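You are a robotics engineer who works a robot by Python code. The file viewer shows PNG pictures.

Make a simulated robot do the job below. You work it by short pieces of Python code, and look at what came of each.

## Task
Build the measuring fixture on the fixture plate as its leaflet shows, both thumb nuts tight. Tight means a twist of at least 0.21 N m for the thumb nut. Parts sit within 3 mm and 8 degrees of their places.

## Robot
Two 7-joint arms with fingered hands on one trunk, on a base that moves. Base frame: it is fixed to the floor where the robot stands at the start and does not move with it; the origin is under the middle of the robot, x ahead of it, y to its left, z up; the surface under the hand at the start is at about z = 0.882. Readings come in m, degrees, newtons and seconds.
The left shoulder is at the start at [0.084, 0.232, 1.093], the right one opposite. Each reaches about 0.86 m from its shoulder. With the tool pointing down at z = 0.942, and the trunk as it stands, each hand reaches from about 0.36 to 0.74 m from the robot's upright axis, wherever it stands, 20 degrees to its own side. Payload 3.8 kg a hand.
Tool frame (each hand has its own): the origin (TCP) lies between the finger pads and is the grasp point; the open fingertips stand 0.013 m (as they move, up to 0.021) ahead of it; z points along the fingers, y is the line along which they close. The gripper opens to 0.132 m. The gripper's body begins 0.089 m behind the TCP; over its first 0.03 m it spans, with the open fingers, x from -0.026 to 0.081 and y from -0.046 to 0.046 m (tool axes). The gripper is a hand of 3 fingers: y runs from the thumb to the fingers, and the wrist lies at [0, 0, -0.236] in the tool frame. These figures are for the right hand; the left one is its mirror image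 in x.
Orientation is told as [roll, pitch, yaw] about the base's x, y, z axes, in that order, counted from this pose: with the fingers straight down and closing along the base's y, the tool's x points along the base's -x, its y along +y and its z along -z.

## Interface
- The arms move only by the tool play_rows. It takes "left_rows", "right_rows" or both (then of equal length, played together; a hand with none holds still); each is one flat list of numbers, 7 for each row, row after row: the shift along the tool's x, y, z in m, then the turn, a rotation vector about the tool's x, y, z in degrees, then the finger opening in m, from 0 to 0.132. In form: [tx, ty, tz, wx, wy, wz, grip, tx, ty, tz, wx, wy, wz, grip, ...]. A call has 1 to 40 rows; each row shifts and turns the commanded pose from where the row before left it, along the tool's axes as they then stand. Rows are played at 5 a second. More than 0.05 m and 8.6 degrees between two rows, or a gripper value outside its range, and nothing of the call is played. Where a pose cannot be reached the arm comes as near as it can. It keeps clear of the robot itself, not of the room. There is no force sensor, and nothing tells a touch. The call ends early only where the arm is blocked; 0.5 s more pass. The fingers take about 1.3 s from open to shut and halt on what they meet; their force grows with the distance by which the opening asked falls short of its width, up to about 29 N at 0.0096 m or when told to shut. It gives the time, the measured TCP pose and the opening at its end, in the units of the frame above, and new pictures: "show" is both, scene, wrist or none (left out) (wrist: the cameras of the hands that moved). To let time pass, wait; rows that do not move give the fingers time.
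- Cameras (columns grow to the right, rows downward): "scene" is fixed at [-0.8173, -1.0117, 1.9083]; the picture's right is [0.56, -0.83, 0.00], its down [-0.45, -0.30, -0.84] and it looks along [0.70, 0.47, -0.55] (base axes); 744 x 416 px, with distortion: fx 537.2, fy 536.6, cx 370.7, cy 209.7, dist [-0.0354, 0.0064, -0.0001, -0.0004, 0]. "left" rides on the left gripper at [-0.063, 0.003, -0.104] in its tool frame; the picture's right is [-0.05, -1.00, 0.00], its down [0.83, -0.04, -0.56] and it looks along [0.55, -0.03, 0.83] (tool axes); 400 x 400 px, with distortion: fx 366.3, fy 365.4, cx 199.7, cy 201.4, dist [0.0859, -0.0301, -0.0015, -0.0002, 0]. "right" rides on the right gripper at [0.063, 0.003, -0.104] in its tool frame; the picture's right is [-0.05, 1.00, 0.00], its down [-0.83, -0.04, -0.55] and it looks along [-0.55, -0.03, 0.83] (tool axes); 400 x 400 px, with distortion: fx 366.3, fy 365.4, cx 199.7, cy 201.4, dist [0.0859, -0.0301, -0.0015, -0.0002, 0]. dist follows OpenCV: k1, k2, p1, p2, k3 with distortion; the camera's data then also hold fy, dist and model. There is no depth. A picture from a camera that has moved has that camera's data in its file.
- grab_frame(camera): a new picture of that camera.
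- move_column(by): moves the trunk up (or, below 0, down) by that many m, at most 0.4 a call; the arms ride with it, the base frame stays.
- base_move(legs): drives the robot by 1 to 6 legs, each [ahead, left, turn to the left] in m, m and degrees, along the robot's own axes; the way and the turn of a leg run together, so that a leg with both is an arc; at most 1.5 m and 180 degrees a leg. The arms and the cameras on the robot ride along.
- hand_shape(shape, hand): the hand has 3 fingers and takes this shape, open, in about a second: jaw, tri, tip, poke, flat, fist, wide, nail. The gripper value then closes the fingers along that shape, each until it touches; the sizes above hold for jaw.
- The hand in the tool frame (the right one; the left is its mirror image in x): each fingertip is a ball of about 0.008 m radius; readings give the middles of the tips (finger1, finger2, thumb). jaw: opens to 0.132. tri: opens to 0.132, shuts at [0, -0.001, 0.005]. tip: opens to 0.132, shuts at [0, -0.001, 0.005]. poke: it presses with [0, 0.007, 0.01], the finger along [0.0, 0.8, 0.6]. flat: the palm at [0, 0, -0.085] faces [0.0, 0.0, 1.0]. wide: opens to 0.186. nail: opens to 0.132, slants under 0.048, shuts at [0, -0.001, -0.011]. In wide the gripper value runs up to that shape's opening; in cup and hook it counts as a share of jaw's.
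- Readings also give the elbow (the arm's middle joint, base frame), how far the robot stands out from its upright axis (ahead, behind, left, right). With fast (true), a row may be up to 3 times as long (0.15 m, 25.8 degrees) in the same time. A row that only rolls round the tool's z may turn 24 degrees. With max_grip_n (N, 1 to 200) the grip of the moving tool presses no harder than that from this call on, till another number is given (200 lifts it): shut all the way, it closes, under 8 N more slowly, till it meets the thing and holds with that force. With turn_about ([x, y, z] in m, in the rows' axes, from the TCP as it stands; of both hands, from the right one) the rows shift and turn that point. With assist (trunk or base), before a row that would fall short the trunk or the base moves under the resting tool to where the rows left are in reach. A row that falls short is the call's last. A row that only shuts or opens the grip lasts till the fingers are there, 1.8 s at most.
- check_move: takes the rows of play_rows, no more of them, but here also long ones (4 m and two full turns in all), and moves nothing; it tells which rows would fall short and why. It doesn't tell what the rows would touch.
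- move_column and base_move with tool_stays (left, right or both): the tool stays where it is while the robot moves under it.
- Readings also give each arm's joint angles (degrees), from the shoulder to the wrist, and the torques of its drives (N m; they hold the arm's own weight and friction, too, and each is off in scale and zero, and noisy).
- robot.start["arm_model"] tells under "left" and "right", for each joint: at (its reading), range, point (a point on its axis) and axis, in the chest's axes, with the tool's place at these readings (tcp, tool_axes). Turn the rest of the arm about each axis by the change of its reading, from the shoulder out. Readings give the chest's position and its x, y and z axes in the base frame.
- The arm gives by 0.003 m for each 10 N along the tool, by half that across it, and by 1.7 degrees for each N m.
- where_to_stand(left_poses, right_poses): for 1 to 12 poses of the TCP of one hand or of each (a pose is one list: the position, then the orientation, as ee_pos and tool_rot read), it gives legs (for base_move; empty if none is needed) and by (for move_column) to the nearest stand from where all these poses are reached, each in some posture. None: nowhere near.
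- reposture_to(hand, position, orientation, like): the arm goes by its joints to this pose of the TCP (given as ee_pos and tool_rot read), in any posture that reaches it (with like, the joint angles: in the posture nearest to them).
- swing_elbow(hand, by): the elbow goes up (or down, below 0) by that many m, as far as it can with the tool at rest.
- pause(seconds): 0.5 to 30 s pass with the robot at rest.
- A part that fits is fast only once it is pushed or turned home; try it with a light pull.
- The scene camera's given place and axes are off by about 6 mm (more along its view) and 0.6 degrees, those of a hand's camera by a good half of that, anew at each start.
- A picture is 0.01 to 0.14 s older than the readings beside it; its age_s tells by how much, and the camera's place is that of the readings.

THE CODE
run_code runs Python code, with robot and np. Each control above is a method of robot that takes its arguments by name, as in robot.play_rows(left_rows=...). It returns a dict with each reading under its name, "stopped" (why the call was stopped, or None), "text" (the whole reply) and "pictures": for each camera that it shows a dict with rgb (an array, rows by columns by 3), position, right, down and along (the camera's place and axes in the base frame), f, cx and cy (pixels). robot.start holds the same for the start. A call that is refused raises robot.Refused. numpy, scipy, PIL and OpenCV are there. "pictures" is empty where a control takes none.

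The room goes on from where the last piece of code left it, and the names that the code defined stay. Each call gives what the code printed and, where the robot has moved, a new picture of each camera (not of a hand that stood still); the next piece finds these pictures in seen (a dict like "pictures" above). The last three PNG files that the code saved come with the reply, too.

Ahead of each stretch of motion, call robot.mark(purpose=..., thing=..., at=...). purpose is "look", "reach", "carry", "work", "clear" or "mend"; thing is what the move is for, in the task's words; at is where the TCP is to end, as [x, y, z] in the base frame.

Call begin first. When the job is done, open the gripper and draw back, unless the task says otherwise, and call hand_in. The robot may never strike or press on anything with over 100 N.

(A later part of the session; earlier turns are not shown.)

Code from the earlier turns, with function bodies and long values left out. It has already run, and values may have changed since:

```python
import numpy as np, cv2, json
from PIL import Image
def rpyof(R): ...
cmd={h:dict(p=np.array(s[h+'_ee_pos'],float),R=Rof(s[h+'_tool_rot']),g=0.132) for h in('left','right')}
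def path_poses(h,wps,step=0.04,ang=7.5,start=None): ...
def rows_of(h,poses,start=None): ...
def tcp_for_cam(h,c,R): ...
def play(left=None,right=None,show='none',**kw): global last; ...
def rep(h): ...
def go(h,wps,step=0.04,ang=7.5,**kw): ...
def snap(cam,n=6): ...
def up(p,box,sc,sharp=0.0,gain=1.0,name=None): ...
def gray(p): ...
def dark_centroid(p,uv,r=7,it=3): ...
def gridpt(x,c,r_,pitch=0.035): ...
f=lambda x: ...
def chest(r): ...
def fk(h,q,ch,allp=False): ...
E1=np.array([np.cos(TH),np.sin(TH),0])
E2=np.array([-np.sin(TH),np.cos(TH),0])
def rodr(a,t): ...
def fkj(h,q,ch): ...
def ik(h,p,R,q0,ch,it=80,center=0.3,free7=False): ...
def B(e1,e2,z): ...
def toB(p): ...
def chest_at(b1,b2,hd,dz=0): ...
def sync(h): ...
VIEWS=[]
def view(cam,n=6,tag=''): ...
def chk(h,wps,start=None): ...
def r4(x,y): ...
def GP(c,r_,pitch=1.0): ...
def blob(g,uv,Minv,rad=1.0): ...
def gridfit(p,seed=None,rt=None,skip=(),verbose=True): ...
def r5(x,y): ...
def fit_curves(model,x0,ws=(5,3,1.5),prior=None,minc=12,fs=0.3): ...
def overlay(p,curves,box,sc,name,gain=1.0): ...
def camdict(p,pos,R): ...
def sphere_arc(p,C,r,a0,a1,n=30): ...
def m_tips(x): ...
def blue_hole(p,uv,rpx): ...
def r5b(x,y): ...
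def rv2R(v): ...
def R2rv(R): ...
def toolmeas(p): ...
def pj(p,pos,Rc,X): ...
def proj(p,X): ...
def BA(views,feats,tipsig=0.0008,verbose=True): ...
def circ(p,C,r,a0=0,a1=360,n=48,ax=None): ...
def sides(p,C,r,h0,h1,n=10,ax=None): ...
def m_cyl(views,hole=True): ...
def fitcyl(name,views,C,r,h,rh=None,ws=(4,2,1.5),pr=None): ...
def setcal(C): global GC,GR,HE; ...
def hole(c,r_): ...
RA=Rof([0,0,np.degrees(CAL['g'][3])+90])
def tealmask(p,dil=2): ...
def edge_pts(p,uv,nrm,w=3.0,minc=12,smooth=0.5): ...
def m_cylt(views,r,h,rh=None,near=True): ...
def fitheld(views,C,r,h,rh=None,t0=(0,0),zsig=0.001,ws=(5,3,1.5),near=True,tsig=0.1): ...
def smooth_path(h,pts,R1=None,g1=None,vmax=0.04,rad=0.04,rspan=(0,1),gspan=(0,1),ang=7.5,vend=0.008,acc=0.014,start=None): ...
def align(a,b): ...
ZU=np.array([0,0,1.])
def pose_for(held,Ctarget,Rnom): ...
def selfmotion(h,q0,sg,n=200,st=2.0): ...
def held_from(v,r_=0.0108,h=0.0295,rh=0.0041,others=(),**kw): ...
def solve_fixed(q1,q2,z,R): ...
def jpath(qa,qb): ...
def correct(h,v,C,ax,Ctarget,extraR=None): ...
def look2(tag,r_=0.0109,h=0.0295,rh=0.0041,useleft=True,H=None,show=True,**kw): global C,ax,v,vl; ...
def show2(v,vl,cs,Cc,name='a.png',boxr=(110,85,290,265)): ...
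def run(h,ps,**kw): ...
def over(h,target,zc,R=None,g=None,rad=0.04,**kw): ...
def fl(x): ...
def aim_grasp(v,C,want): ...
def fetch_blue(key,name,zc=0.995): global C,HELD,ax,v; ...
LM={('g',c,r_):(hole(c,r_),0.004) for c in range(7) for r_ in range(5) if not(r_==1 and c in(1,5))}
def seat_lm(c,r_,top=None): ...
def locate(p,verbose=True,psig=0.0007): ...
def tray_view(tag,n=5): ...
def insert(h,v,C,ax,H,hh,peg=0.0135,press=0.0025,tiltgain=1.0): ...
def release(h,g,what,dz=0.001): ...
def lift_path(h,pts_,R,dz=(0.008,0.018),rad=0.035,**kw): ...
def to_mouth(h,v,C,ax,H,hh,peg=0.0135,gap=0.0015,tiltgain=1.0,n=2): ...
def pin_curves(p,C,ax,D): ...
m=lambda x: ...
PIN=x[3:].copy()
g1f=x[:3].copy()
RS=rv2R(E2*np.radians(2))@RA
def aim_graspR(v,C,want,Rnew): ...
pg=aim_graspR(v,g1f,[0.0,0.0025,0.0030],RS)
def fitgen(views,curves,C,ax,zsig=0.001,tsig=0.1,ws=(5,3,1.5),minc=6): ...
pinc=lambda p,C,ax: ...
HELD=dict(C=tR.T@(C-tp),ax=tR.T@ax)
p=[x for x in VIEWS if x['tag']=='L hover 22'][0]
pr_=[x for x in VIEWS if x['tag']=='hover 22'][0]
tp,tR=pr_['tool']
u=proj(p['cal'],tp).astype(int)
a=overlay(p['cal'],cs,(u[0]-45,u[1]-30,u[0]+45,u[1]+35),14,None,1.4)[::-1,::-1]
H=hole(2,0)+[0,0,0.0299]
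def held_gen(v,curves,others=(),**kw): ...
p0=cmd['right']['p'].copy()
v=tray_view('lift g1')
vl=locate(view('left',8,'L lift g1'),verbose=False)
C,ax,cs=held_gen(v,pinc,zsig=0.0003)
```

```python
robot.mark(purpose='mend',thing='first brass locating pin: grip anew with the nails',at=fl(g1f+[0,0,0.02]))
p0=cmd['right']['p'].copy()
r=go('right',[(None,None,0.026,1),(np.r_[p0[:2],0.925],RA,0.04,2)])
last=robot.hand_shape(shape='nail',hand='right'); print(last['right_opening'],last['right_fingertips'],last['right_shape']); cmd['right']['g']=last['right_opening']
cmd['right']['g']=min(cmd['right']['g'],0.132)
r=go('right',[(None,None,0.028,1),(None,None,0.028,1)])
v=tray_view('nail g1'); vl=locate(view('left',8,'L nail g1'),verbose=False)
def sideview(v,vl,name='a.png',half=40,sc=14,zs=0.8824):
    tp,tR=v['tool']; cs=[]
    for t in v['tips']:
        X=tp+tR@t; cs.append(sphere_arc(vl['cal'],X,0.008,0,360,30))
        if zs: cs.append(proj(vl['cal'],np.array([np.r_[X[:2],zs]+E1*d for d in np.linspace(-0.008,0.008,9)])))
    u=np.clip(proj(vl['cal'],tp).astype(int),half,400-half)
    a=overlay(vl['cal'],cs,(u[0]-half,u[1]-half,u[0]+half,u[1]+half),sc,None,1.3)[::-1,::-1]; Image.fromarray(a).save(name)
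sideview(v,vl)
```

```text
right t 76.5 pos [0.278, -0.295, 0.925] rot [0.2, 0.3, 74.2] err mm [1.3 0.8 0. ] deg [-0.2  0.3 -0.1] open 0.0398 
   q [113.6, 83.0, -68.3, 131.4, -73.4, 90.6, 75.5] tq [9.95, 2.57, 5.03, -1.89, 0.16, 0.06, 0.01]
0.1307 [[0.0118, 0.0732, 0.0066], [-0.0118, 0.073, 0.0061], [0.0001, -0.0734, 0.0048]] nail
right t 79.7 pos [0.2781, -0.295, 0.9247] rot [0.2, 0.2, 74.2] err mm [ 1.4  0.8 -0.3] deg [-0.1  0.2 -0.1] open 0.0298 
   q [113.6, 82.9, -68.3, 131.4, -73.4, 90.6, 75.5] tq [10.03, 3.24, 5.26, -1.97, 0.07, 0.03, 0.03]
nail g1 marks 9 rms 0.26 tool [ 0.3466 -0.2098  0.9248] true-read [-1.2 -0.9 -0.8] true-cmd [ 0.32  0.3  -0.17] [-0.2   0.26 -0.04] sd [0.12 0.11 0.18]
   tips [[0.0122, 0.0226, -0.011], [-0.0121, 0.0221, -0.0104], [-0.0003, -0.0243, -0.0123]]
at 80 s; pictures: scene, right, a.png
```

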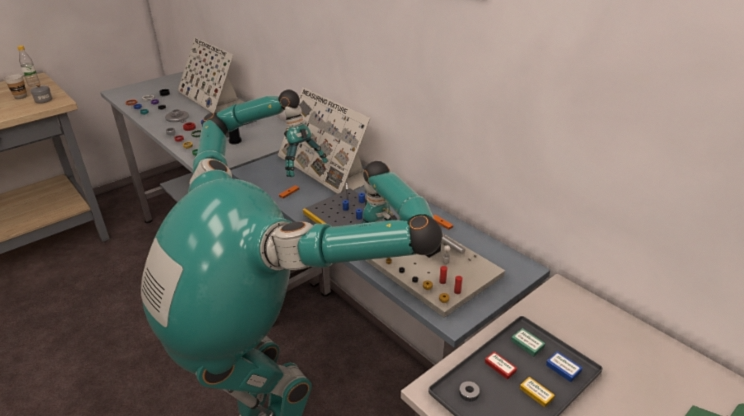

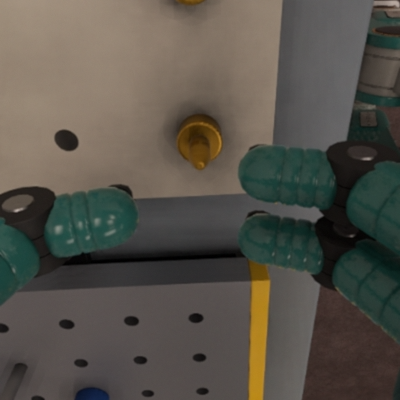

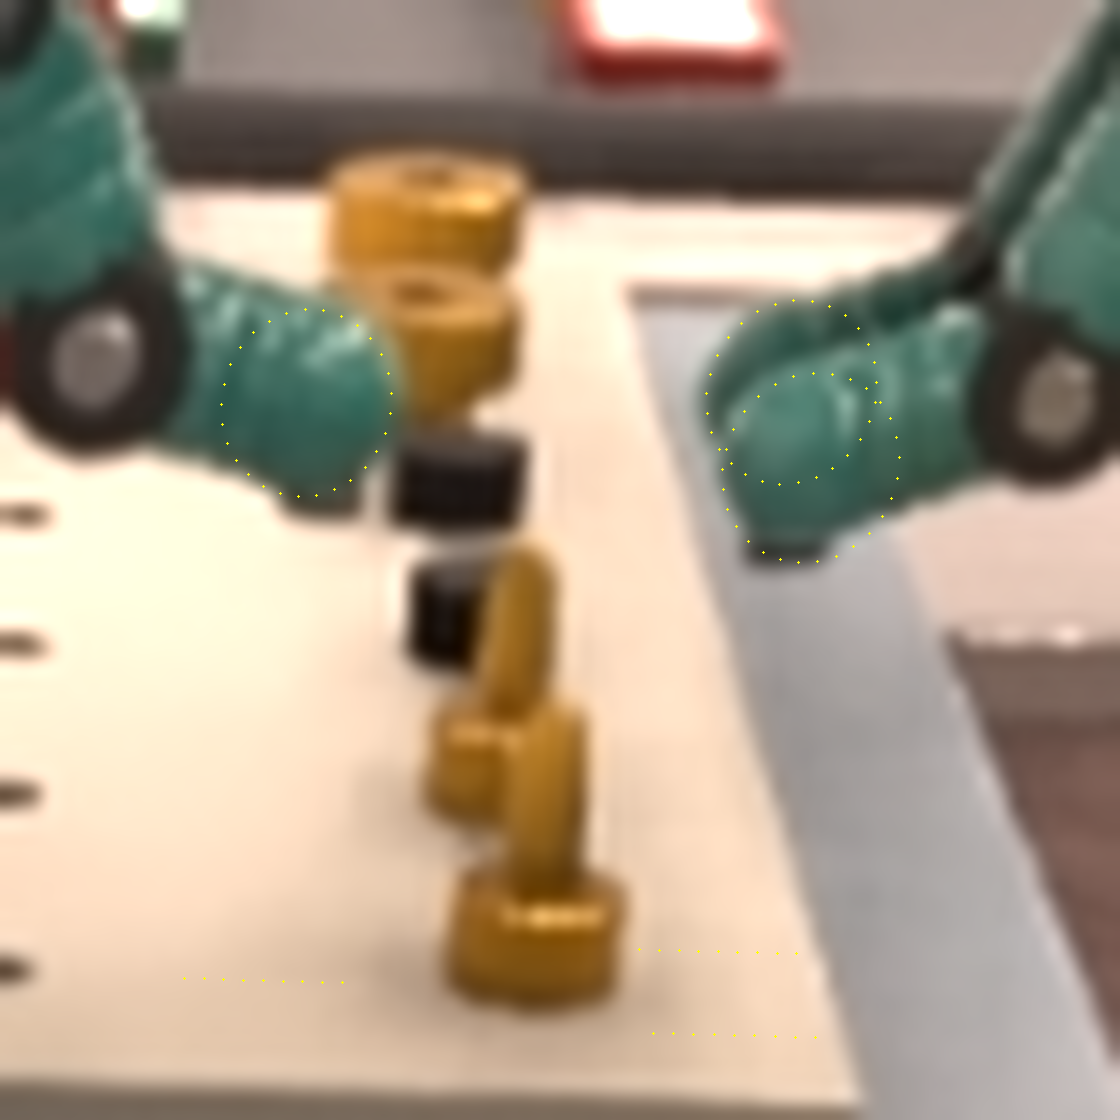

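```python
C,ax,cs=fitgen([v],pinc,g1f,ZU,zsig=0.00002,tsig=0.002)
RS=rv2R(E2*np.radians(0.7))@RA
pg=aim_graspR(v,C,[0.0,0.0020,-(0.8924-0.8788)],RS)
robot.mark(purpose='reach',thing='first brass locating pin',at=fl(pg))
r=go('right',[(pg+[0,0,0.008],RS,0.028,2),(pg,RS,0.028,2)])
v=tray_view('down g1'); vl=locate(view('left',8,'L down g1'),verbose=False); sideview(v,vl)
C,ax,cs=fitgen([v],pinc,g1f,ZU,zsig=0.00002,tsig=0.002); print(v['tool'][1].T@(C-v['tool'][0])*1000)
```

```text
ref [ 0.3439 -0.211   0.8924] lean deg (e1,e2) [-0.1  0.3] fit 0.17 80
right t 80.8 pos [0.2757, -0.2957, 0.8789] rot [0.6, 0.1, 74.2] err mm [ 0.3  1.1 -0. ] deg [-0.1 -0.1 -0.1] open 0.0294 
   q [107.7, 82.1, -71.9, 133.0, -80.6, 85.4, 76.0] tq [10.29, 4.11, 5.35, -0.86, 0.19, 0.07, 0.0]
down g1 marks 0 rms None tool [ 0.3458 -0.2101  0.8792] true-read [0. 0. 0.] true-cmd [0.42 1.2  0.25] [-0.03 -0.1  -0.09] sd [0.7 0.7 0.7]
   tips [[0.0122, 0.0226, -0.011], [-0.0121, 0.0221, -0.0104], [0.0004, -0.0233, -0.0122]]
ref [ 0.3444 -0.2097  0.8924] lean deg (e1,e2) [-0.  0.] fit 0.29 79
[ -0.4192   1.5007 -13.194 ]
at 81 s; pictures: scene, right, a.png
```

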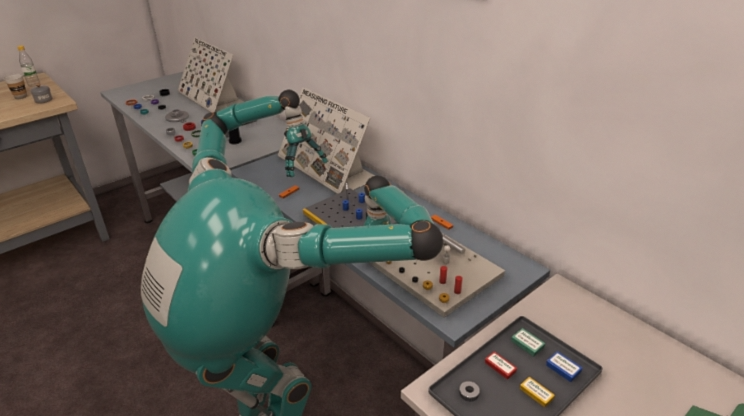

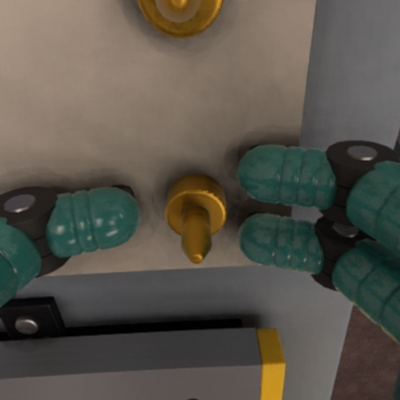

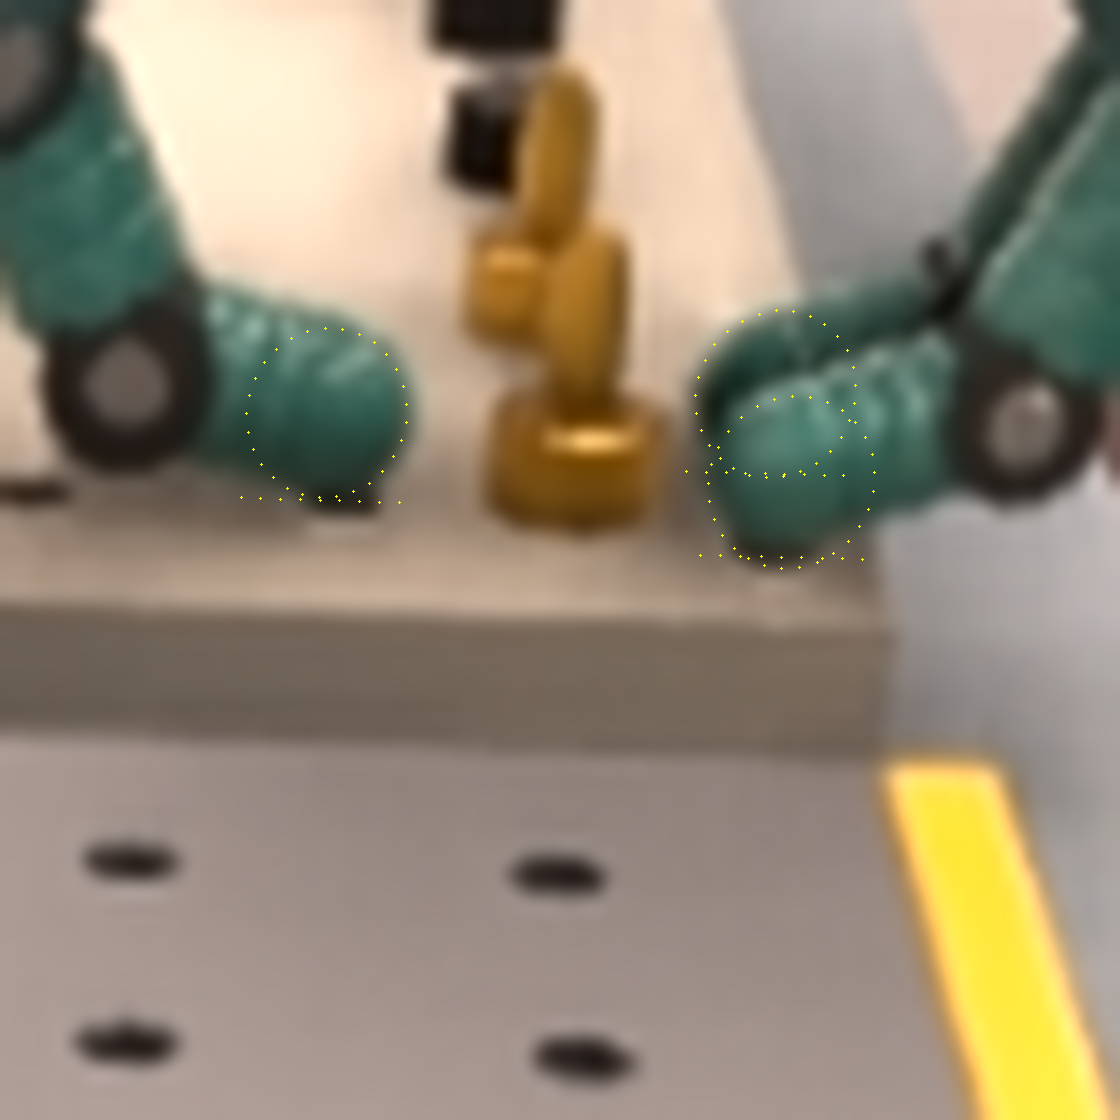

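```python
r=go('right',[(cmd['right']['p']-[0,0,0.001],None,0.028,1),(None,None,0.0,1),(None,None,0.0,1)],max_grip_n=5)
v=tray_view('nailgrip g1'); vl=locate(view('left',8,'L nailgrip g1'),verbose=False); sideview(v,vl)
C,ax,cs=fitgen([v],pinc,g1f,ZU,zsig=0.00002); tp,tR=v['tool']; HELD=dict(C=tR.T@(C-tp),ax=tR.T@ax); print(HELD)
overlay(v['cal'],[c[1] for c in cs],(130,130,270,280),6,'b.png',1.4)
```

```text
right t 82.1 pos [0.275, -0.2971, 0.8791] rot [0.6, 0.0, 74.2] err mm [-0.4 -0.3  1.2] deg [-0.  -0.1 -0.1] open 0.0098 
   q [107.6, 82.1, -71.9, 133.1, -80.6, 85.3, 76.0] tq [9.3, 3.87, 4.58, -1.02, 0.02, 0.05, 0.01]
nailgrip g1 marks 0 rms None tool [ 0.3454 -0.2108  0.8793] true-read [0. 0. 0.] true-cmd [0.01 0.56 1.38] [ 0.03 -0.12 -0.08] sd [0.7 0.7 0.7]
   tips [[0.0121, 0.0098, -0.0106], [-0.012, 0.0128, -0.0116], [0.0, -0.0158, -0.0122]]
ref [ 0.3447 -0.2111  0.8924] lean deg (e1,e2) [-0.9 -3.5] fit 0.46 41
{'C': array([ 0.0003,  0.0008, -0.0131]), 'ax': array([ 0.0613,  0.0249, -0.9978])}
at 82 s; pictures: scene, right, a.png, b.png
```

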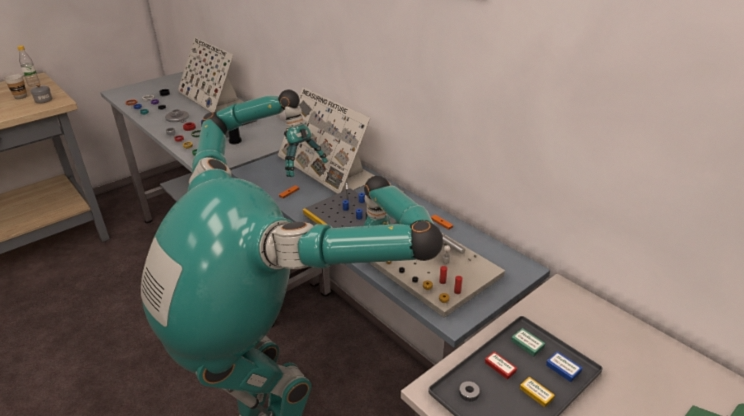

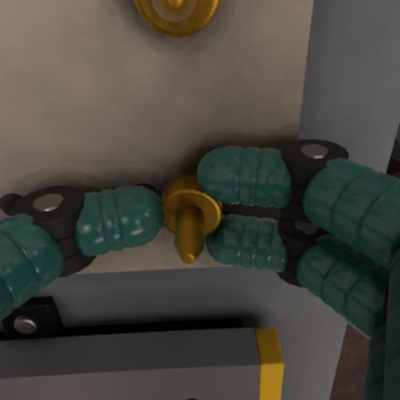

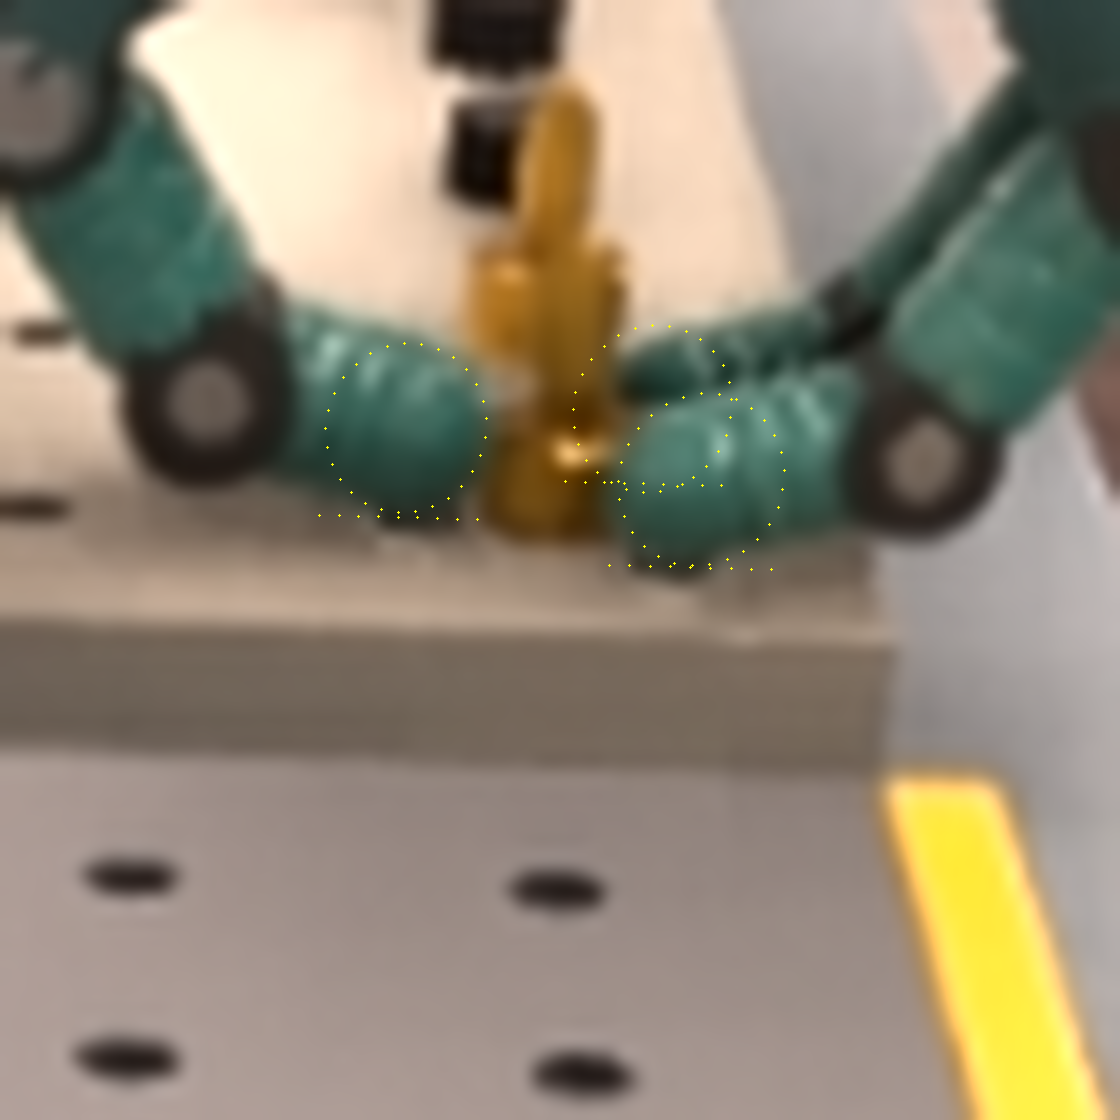

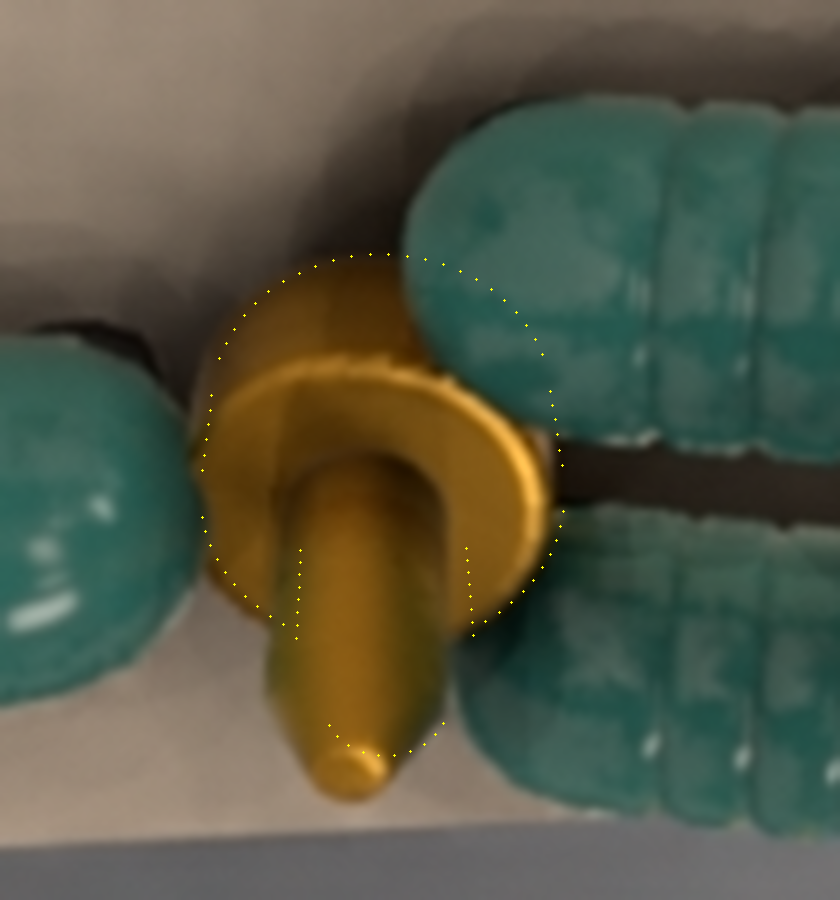

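```python
def pin_curves(p,C,ax,D):
    r,h,rp,ht,rt,hc=D; out=[]
    out.append(circ(p,C-ax*h,r,110,250,24,ax))
    out.append(circ(p,C-ax*0.0007,r,38,85,10,ax)); out.append(circ(p,C-ax*0.0007,r,-85,-38,10,ax))
    out+=sides(p,C,r,-h*0.9,-h*0.15,6,ax)
    out+=sides(p,C,rp,0.006,hc-0.001,8,ax)
    out.append(circ(p,C+ax*ht,rt,-55,55,8,ax))
    a=sides(p,C+ax*hc,rp,0,0,1,ax); b=sides(p,C+ax*ht,rt,0,0,1,ax)
    for i in(0,1): out.append(a[i]+(b[i]-a[i])*np.linspace(0.3,0.85,6)[:,None])
    return [(p,u) for u in out]
vs=[x['cal'] for x in VIEWS if x['tag'] in('pre g1','nail g1','L nail g1','hover b1')]
m=lambda x:sum([pin_curves(p,x[:3],ZU,x[3:]) for p in vs],[])
x,e,n=fit_curves(m,np.r_[g1f,0.0088,0.010,0.0038,0.017,0.0018,0.012],ws=(2,2,1.5),minc=8,prior=lambda x:np.array([(x[8]-0.012)/0.001])); print(toB(x[:3]),x[3:]*1000,e,n); PIN=x[3:].copy()
def fitrobust(views,curves,C,ax,zsig=0.0005,span=0.002,tsig=0.1):
    best=None
    import io,contextlib
    for d in [np.zeros(3),E1*span,-E1*span,E2*span,-E2*span]:
        with contextlib.redirect_stdout(io.StringIO()):
            c,a,cs=fitgen(views,curves,C+d,ax,zsig=zsig,tsig=tsig,ws=(6,3,1.5))
        sc_=0
        for p,uv in cs:
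            t=np.gradient(uv,axis=0); t/=np.linalg.norm(t,axis=1,keepdims=True)+1e-12
            off,ok=edge_pts(p,uv,np.c_[-t[:,1],t[:,0]],1.5,6); sc_+=(np.exp(-0.5*(off/0.4)**2)*ok).sum()
        if best is None or sc_>best[0]: best=(sc_,c,a,cs)
    print('ref',toB(best[1]),'lean',np.round(np.degrees(toB(best[2])[:2]),1),'score',round(best[0]),'of',sum(len(c[1]) for c in best[3]))
    return best[1:]
def held_gen(v,curves,others=(),**kw):
    tp,tR=v['tool']; C,ax,cs=fitrobust([v]+list(others),curves,tp+tR@HELD['C'],tR@HELD['ax'],**kw)
    HELD['C']=tR.T@(C-tp); HELD['ax']=tR.T@ax; print('in tool',np.round(HELD['C']*1000,1),np.round(np.degrees(HELD['ax'][:2]),1))
    return C,ax,cs
HELD=dict(C=np.array([-0.0005,0.0003,-0.0131]),ax=np.array([0,0,-1.]))
C,ax,cs=held_gen(v,pinc,zsig=0.0001)
robot.mark(purpose='carry',thing='first brass locating pin',at=fl(H))
p0=cmd['right']['p'].copy()
r=go('right',[(p0+[0,0,0.009],None,None,1)])
v=tray_view('lift g1b'); vl=locate(view('left',8,'L lift g1b'),verbose=False); sideview(v,vl)
C,ax,cs=held_gen(v,pinc,zsig=0.0003)
overlay(v['cal'],[c[1] for c in cs],(130,130,270,280),6,'b.png',1.4)
```

```text
[ 0.3438 -0.2109  0.8924] [ 8.7559 10.1083  3.8302 17.4414  1.8157 14.5231] 0.21211704513581547 340
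ref [ 0.3457 -0.2104  0.8924] lean [1.3 0.4] score 37 of 92
in tool [ -0.4  -0.2 -13.1] [-0.4 -0.7]
right t 82.7 pos [0.2759, -0.2986, 0.8879] rot [0.6, 0.0, 74.2] err mm [ 0.5 -1.8  1. ] deg [-0.  -0.1 -0.1] open 0.0093 
   q [108.4, 82.6, -71.1, 132.9, -79.3, 86.1, 75.6] tq [10.69, 3.34, 5.67, -1.1, 0.08, 0.12, 0.07]
lift g1b marks 2 rms 0.22 tool [ 0.3453 -0.2123  0.8873] true-read [-0.5  0.4 -0.8] true-cmd [-0.02 -0.98  0.34] [-0.01 -0.1  -0.06] sd [0.21 0.3  0.28]
   tips [[0.0119, 0.0113, -0.0109], [-0.0117, 0.0107, -0.0111], [-0.0008, -0.0161, -0.0129]]
ref [ 0.3455 -0.2127  0.9021] lean [ 1.  -1.2] score 47 of 92
in tool [  0.4  -0.  -14.8] [ 1.2 -0.4]
at 83 s; pictures: scene, right, a.png, b.png
```

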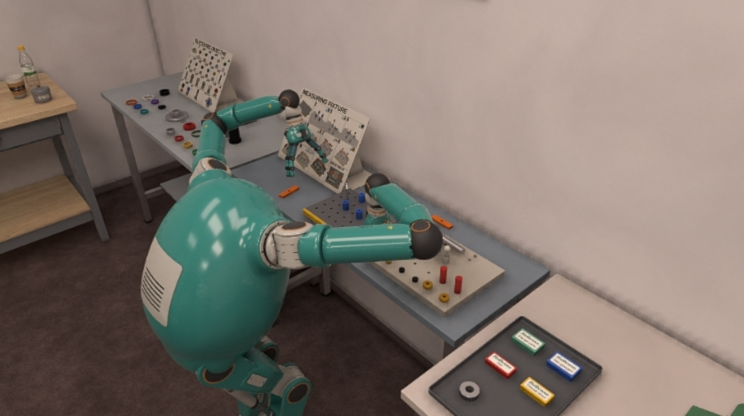

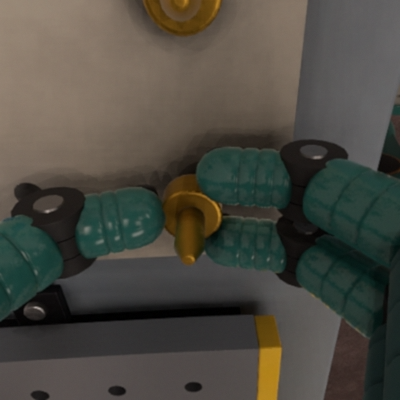

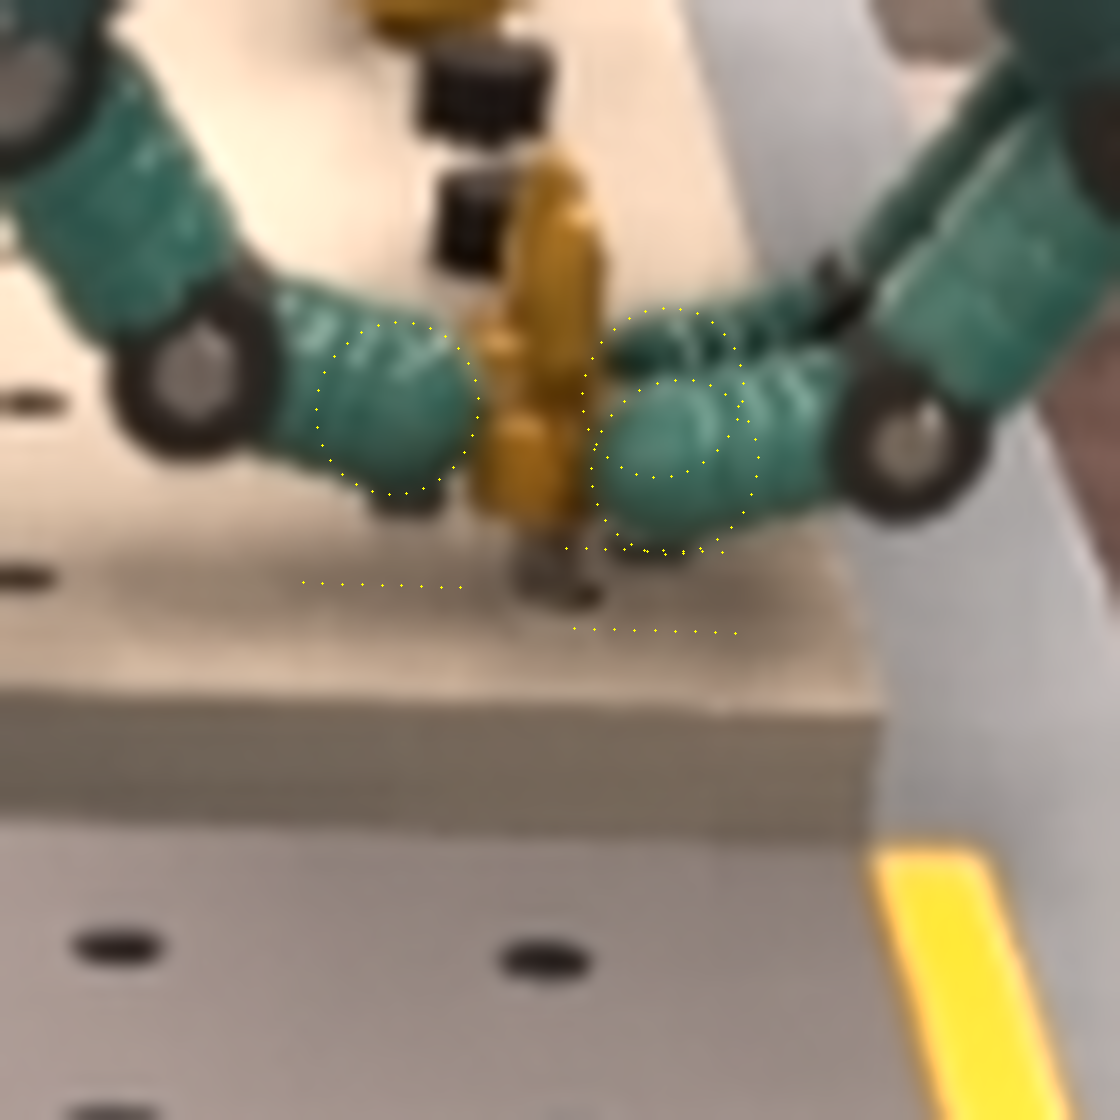

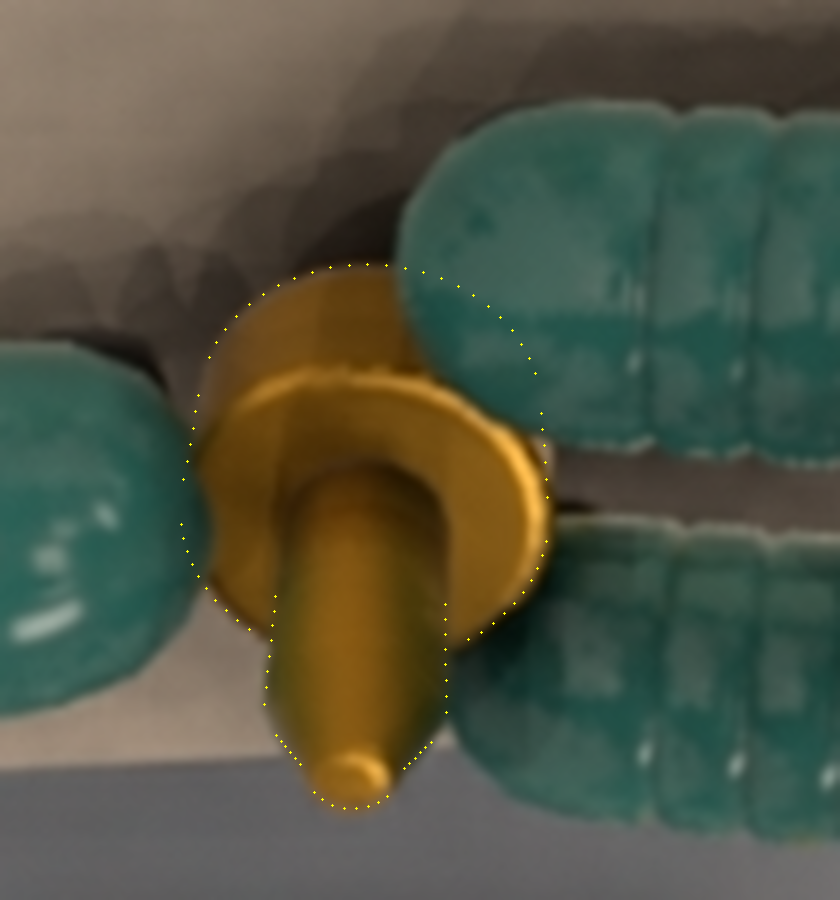

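```python
HELD['C']=np.array([-0.0003,0.0,-0.0137]); HELD['ax']=np.array([0,0,-1.])
H=hole(2,0)+[0,0,0.0299]
pt,Rt=pose_for(HELD,H+[0,0,0.010+0.015],RA); p0=cmd['right']['p']; OFFP=np.zeros(3)
ps=lift_path('right',[np.r_[p0[:2],0.99],np.r_[pt[:2],0.99],pt],Rt,dz=(0.008,),rad=0.035,vmax=0.035,acc=0.01)
print([np.round(toB(q[0]),3).tolist() for q in ps])
r=run('right',ps)
def look3(tag,curves,H,hh,useleft=True,zsig=0.001,half=45):
    global v,vl,C,ax
    v=locate(view('right',5,tag)); vl=locate(view('left',6,'L '+tag),verbose=False); print('tips',v['tips'].tolist())
    C,ax,cs=held_gen(v,curves,others=[vl] if useleft else [],zsig=zsig)
    print('seat err mm',np.round(toB(C-ax*hh-H)*1000,2))
    u=np.clip(proj(vl['cal'],C-ax*hh).astype(int),half,400-half)
    a=overlay(vl['cal'],[c[1] for c in cs if c[0] is vl['cal']],(u[0]-half,u[1]-half,u[0]+half,u[1]+half),720//(2*half),None,1.3)[::-1,::-1]
    u=np.clip(proj(v['cal'],C-ax*hh/2).astype(int),72,328)
    b=overlay(v['cal'],[c[1] for c in cs if c[0] is v['cal']],(u[0]-72,u[1]-72,u[0]+72,u[1]+72),5,None,1.5)
    Image.fromarray(np.concatenate([a,b],1)).save('a.png')
look3('hover g1',pinc,H,0.010)
```

```text
[[0.345, -0.211, 0.895], [0.345, -0.211, 0.903], [0.345, -0.211, 0.921], [0.345, -0.211, 0.949], [0.35, -0.204, 0.981], [0.367, -0.175, 0.99], [0.385, -0.145, 0.99], [0.403, -0.116, 0.99], [0.421, -0.086, 0.99], [0.439, -0.056, 0.99], [0.457, -0.026, 0.99], [0.474, 0.004, 0.99], [0.491, 0.032, 0.981], [0.496, 0.04, 0.955], [0.496, 0.04, 0.937], [0.496, 0.04, 0.929]]
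right t 86.4 pos [0.4896, -0.0943, 0.9297] rot [0.2, 0.1, 74.2] err mm [1.5 1.3 0.3] deg [-0.   0.2 -0.1] open 0.0091 
   q [126.0, 30.8, -76.9, 72.9, -79.3, 93.3, 70.1] tq [16.97, 5.64, 6.01, -0.88, 0.07, 0.02, 0.05]
hover g1 marks 3 rms 0.16 tool [0.4963 0.0405 0.9292] true-read [-0.6 -0.5 -0.7] true-cmd [ 0.51  0.74 -0.17] [-0.07  0.17 -0.08] sd [0.08 0.05 0.12]
tips [[0.0121, 0.0098, -0.0112], [-0.0117, 0.0107, -0.0111], [-0.0008, -0.0161, -0.0129]]
ref [0.4966 0.0404 0.9436] lean [-0.3 -0.5] score 71 of 184
in tool [  0.2  -0.3 -14.4] [0.6 0.5]
seat err mm [ 0.87  0.37 15.55]
at 86 s; pictures: scene, right, a.png
```

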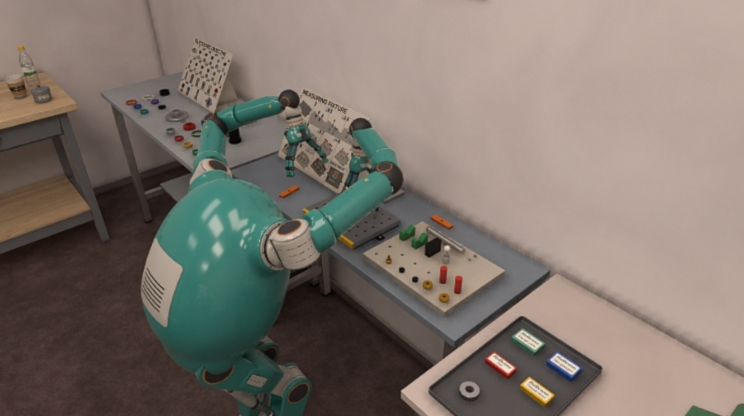

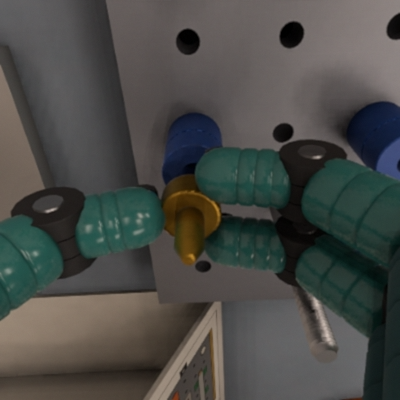

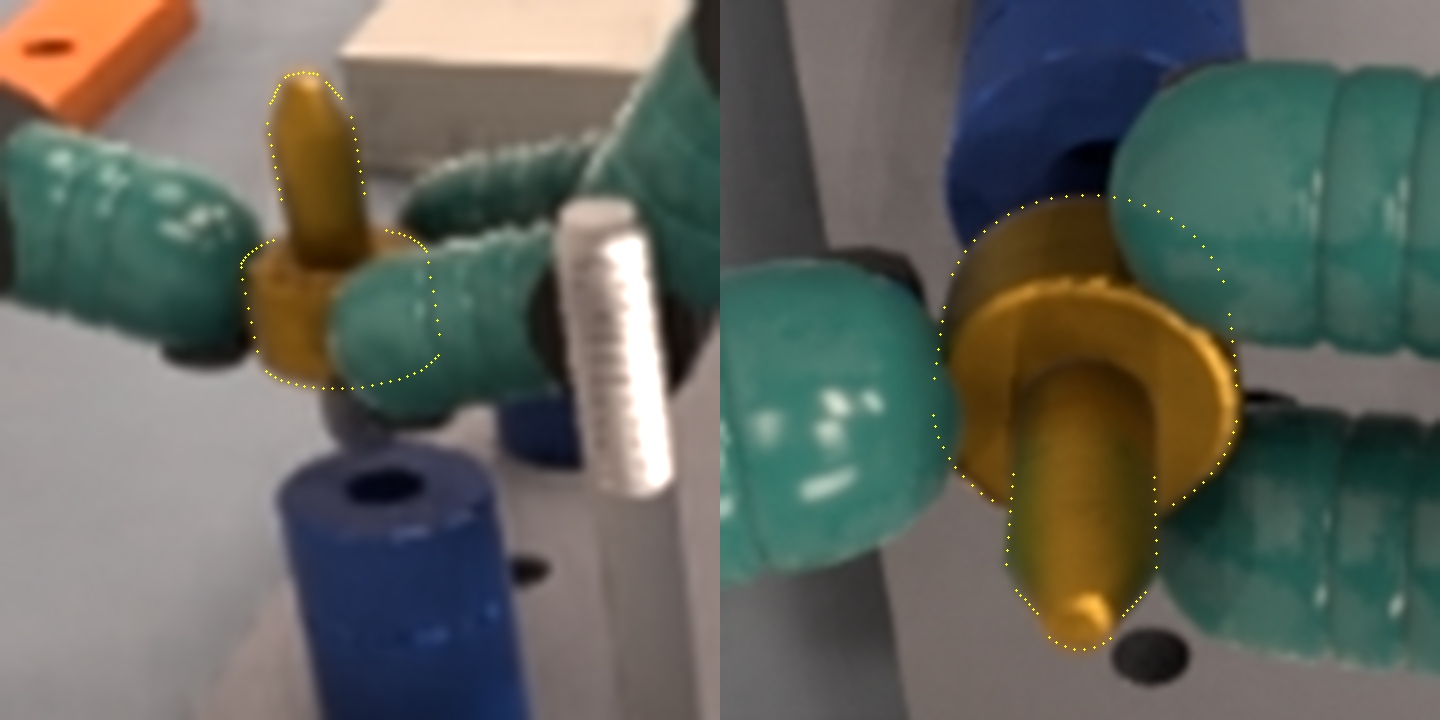

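```python
robot.mark(purpose='work',thing='press the first locating pin home',at=fl(H-[0,0,0.004]))
r=insert('right',v,C,ax,H,0.010,peg=0.0105,press=0.0018,tiltgain=0.5)
look3('seat g1',pinc,H,0.010)
```

```text
right t 87.7 pos [0.488, -0.0963, 0.9129] rot [0.2, 0.0, 74.2] err mm [ 0.9 -0.5  0.9] deg [ 0.2 -0.  -0.1] open 0.0093 
   q [124.6, 30.9, -77.4, 74.1, -80.3, 91.8, 70.7] tq [15.06, 3.83, 4.89, -0.88, -0.06, -0.11, 0.02]
seat g1 marks 3 rms 0.24 tool [0.4953 0.0396 0.914 ] true-read [-0.2  0.5 -0.3] true-cmd [0.42 0.28 1.97] [ 0.26  0.02 -0.08] sd [0.05 0.04 0.11]
tips [[0.0121, 0.0098, -0.0112], [-0.0117, 0.0107, -0.0111], [-0.0008, -0.0161, -0.0129]]
ref [0.4958 0.0396 0.9286] lean [ 0.2 -0.4] score 75 of 184
in tool [  0.   -0.5 -14.6] [0.4 0. ]
seat err mm [-0.02 -0.42  0.51]
at 88 s; pictures: scene, right, a.png
```

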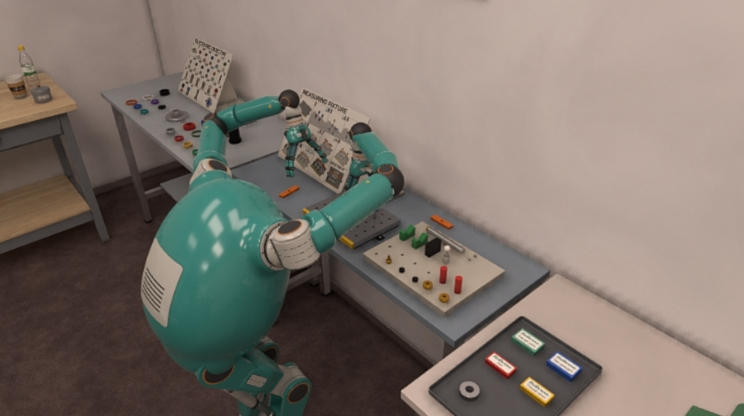

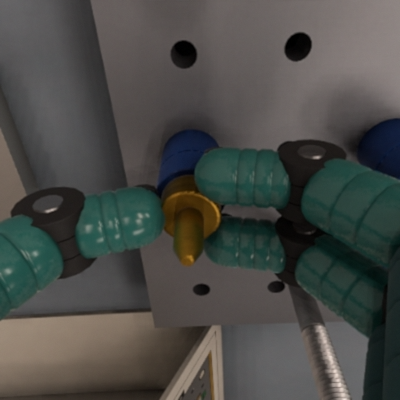

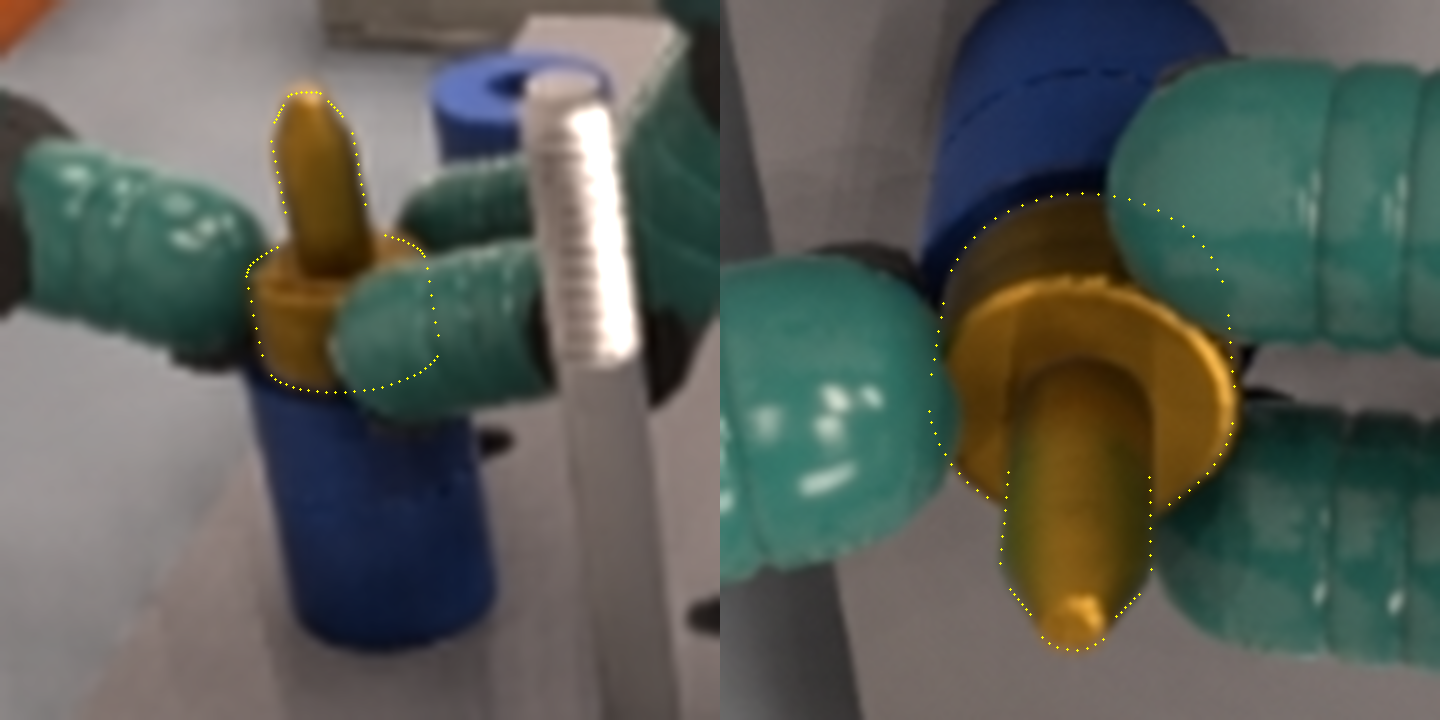

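```python
r=release('right',0.028,'first brass locating pin'); LM.pop(('s',2,0)); assert r['right_opening']>0.023
LM[('t','g1')]=(np.r_[g1f[:2],0.8824],0.0041)
g2=B(.3438,-.2670,0.8924)
OFFT=0.0003*E1
tg=np.r_[g2[:2],0.908]+0.0015*E1
robot.mark(purpose='reach',thing='second brass locating pin',at=fl(np.r_[tg[:2],0.879]))
r=run('right',over('right',tg-OFFT,0.985,RS,0.028,rad=0.035))
v=tray_view('pre g2'); vl=locate(view('left',6,'L pre g2'),verbose=False)
C,ax,cs=fitgen([vl],pinc,hole(2,0)+[0,0,0.04],ZU,tsig=0.01)
C,ax,cs=fitgen([v],pinc,g2,ZU,zsig=0.00002,tsig=0.002); print(v['tool'][1].T@(C-v['tool'][0])*1000)
```

```text
right t 88.8 pos [0.4883, -0.0961, 0.9126] rot [0.2, 0.1, 74.2] err mm [ 1.2 -0.3 -0.4] deg [ 0.2 -0.  -0.1] open 0.0267 
   q [124.5, 30.8, -77.5, 74.0, -80.3, 91.8, 70.6] tq [16.57, 4.59, 5.79, -0.66, -0.01, 0.0, 0.04]
right t 92.3 pos [0.2594, -0.3505, 0.9081] rot [0.6, 0.0, 74.3] err mm [-0.7 -0.2  0.1] deg [-0.  -0.1 -0. ] open 0.0293 
   q [107.1, 93.7, -68.1, 132.3, -75.1, 87.6, 64.5] tq [8.1, 4.55, 5.3, -1.28, -0.04, -0.04, 0.05]
pre g2 marks 3 rms 0.41 tool [ 0.3442 -0.2673  0.9083] true-read [-0.9  0.2 -0.4] true-cmd [-0.8  -0.32  0.27] [-0.02 -0.02 -0.13] sd [0.22 0.22 0.33]
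   tips [[0.0116, 0.0224, -0.0116], [-0.0124, 0.0215, -0.0117], [0.0002, -0.0235, -0.012]]
ref [0.4967 0.0377 0.927 ] lean deg (e1,e2) [-1.5  3. ] fit 0.13 94
ref [ 0.3437 -0.2668  0.8924] lean deg (e1,e2) [-0.1  0.5] fit 0.24 90
[-0.5023  0.2989 15.8705]
at 92 s; pictures: scene, right
```

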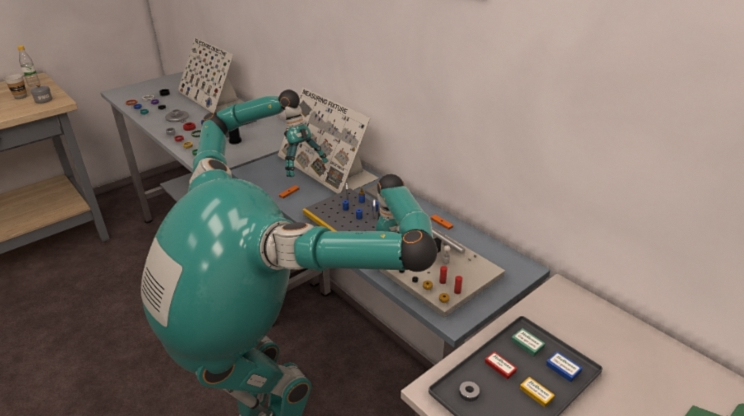

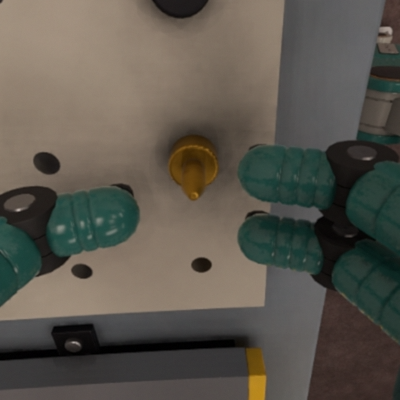

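```python
def nail_pick(v,C,curves,tag,name,dest):
    global HELD
    pg=aim_graspR(v,C,[-0.0002,0.0007,-(0.8924-0.8779)],RS)
    go('right',[(pg+[0,0,0.007],RS,0.028,2),(pg,RS,0.028,2),(None,None,0.028,1),(None,None,0.0,1),(None,None,0.0,1)],max_grip_n=5)
    print('tips',last['right_fingertips'])
    robot.mark(purpose='carry',thing=name,at=fl(dest))
    p0=cmd['right']['p'].copy()
    go('right',[(p0+[0,0,0.009],None,None,1),(p0+[0,0,0.017],None,None,1)])
    v=tray_view('lift '+tag)
    HELD=dict(C=np.array([-0.0002,0.0,-0.0142]),ax=np.array([0,0,-1.]))
    C,ax,cs=held_gen(v,curves,zsig=0.0003)
    overlay(v['cal'],[c[1] for c in cs],(130,130,270,280),5,'b.png',1.4)
    return v,C,ax
H=hole(4,2)+[0,0,0.0299]
v,C,ax=nail_pick(v,C,pinc,'g2','second brass locating pin',H)
```

```text
right t 94.3 pos [0.2609, -0.35, 0.8779] rot [0.6, 0.0, 74.2] err mm [ 0.7 -0.   0.3] deg [-0.  -0.1 -0.1] open 0.0141 
   q [105.3, 93.1, -72.2, 133.3, -79.6, 83.5, 65.1] tq [7.63, 3.97, 4.75, -0.75, 0.08, 0.09, 0.02]
tips [[0.0121, 0.0116, -0.011], [-0.0122, 0.0118, -0.0111], [0.0007, -0.0169, -0.0129]]
right t 95.1 pos [0.2605, -0.3485, 0.8942] rot [0.7, 0.0, 74.2] err mm [ 0.3  1.5 -0.4] deg [ 0.  -0.  -0.1] open 0.0092 
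   q [106.9, 93.4, -70.6, 132.9, -77.1, 85.5, 64.9] tq [8.72, 3.85, 5.19, -1.43, 0.13, 0.14, 0.0]
lift g2 marks 2 rms 0.25 tool [ 0.3447 -0.2659  0.8947] true-read [-0.2 -0.3 -0.1] true-cmd [-0.38  0.81  0.12] [-0.03  0.01 -0.14] sd [0.24 0.35 0.37]
   tips [[0.0121, 0.0112, -0.0115], [-0.012, 0.011, -0.0114], [0.0, -0.0158, -0.0137]]
ref [ 0.3449 -0.2662  0.9089] lean [-2.1  0.5] score 45 of 92
in tool [  0.3  -0.1 -14.2] [-0.4  2.8]
at 95 s; pictures: scene, right, b.png
```

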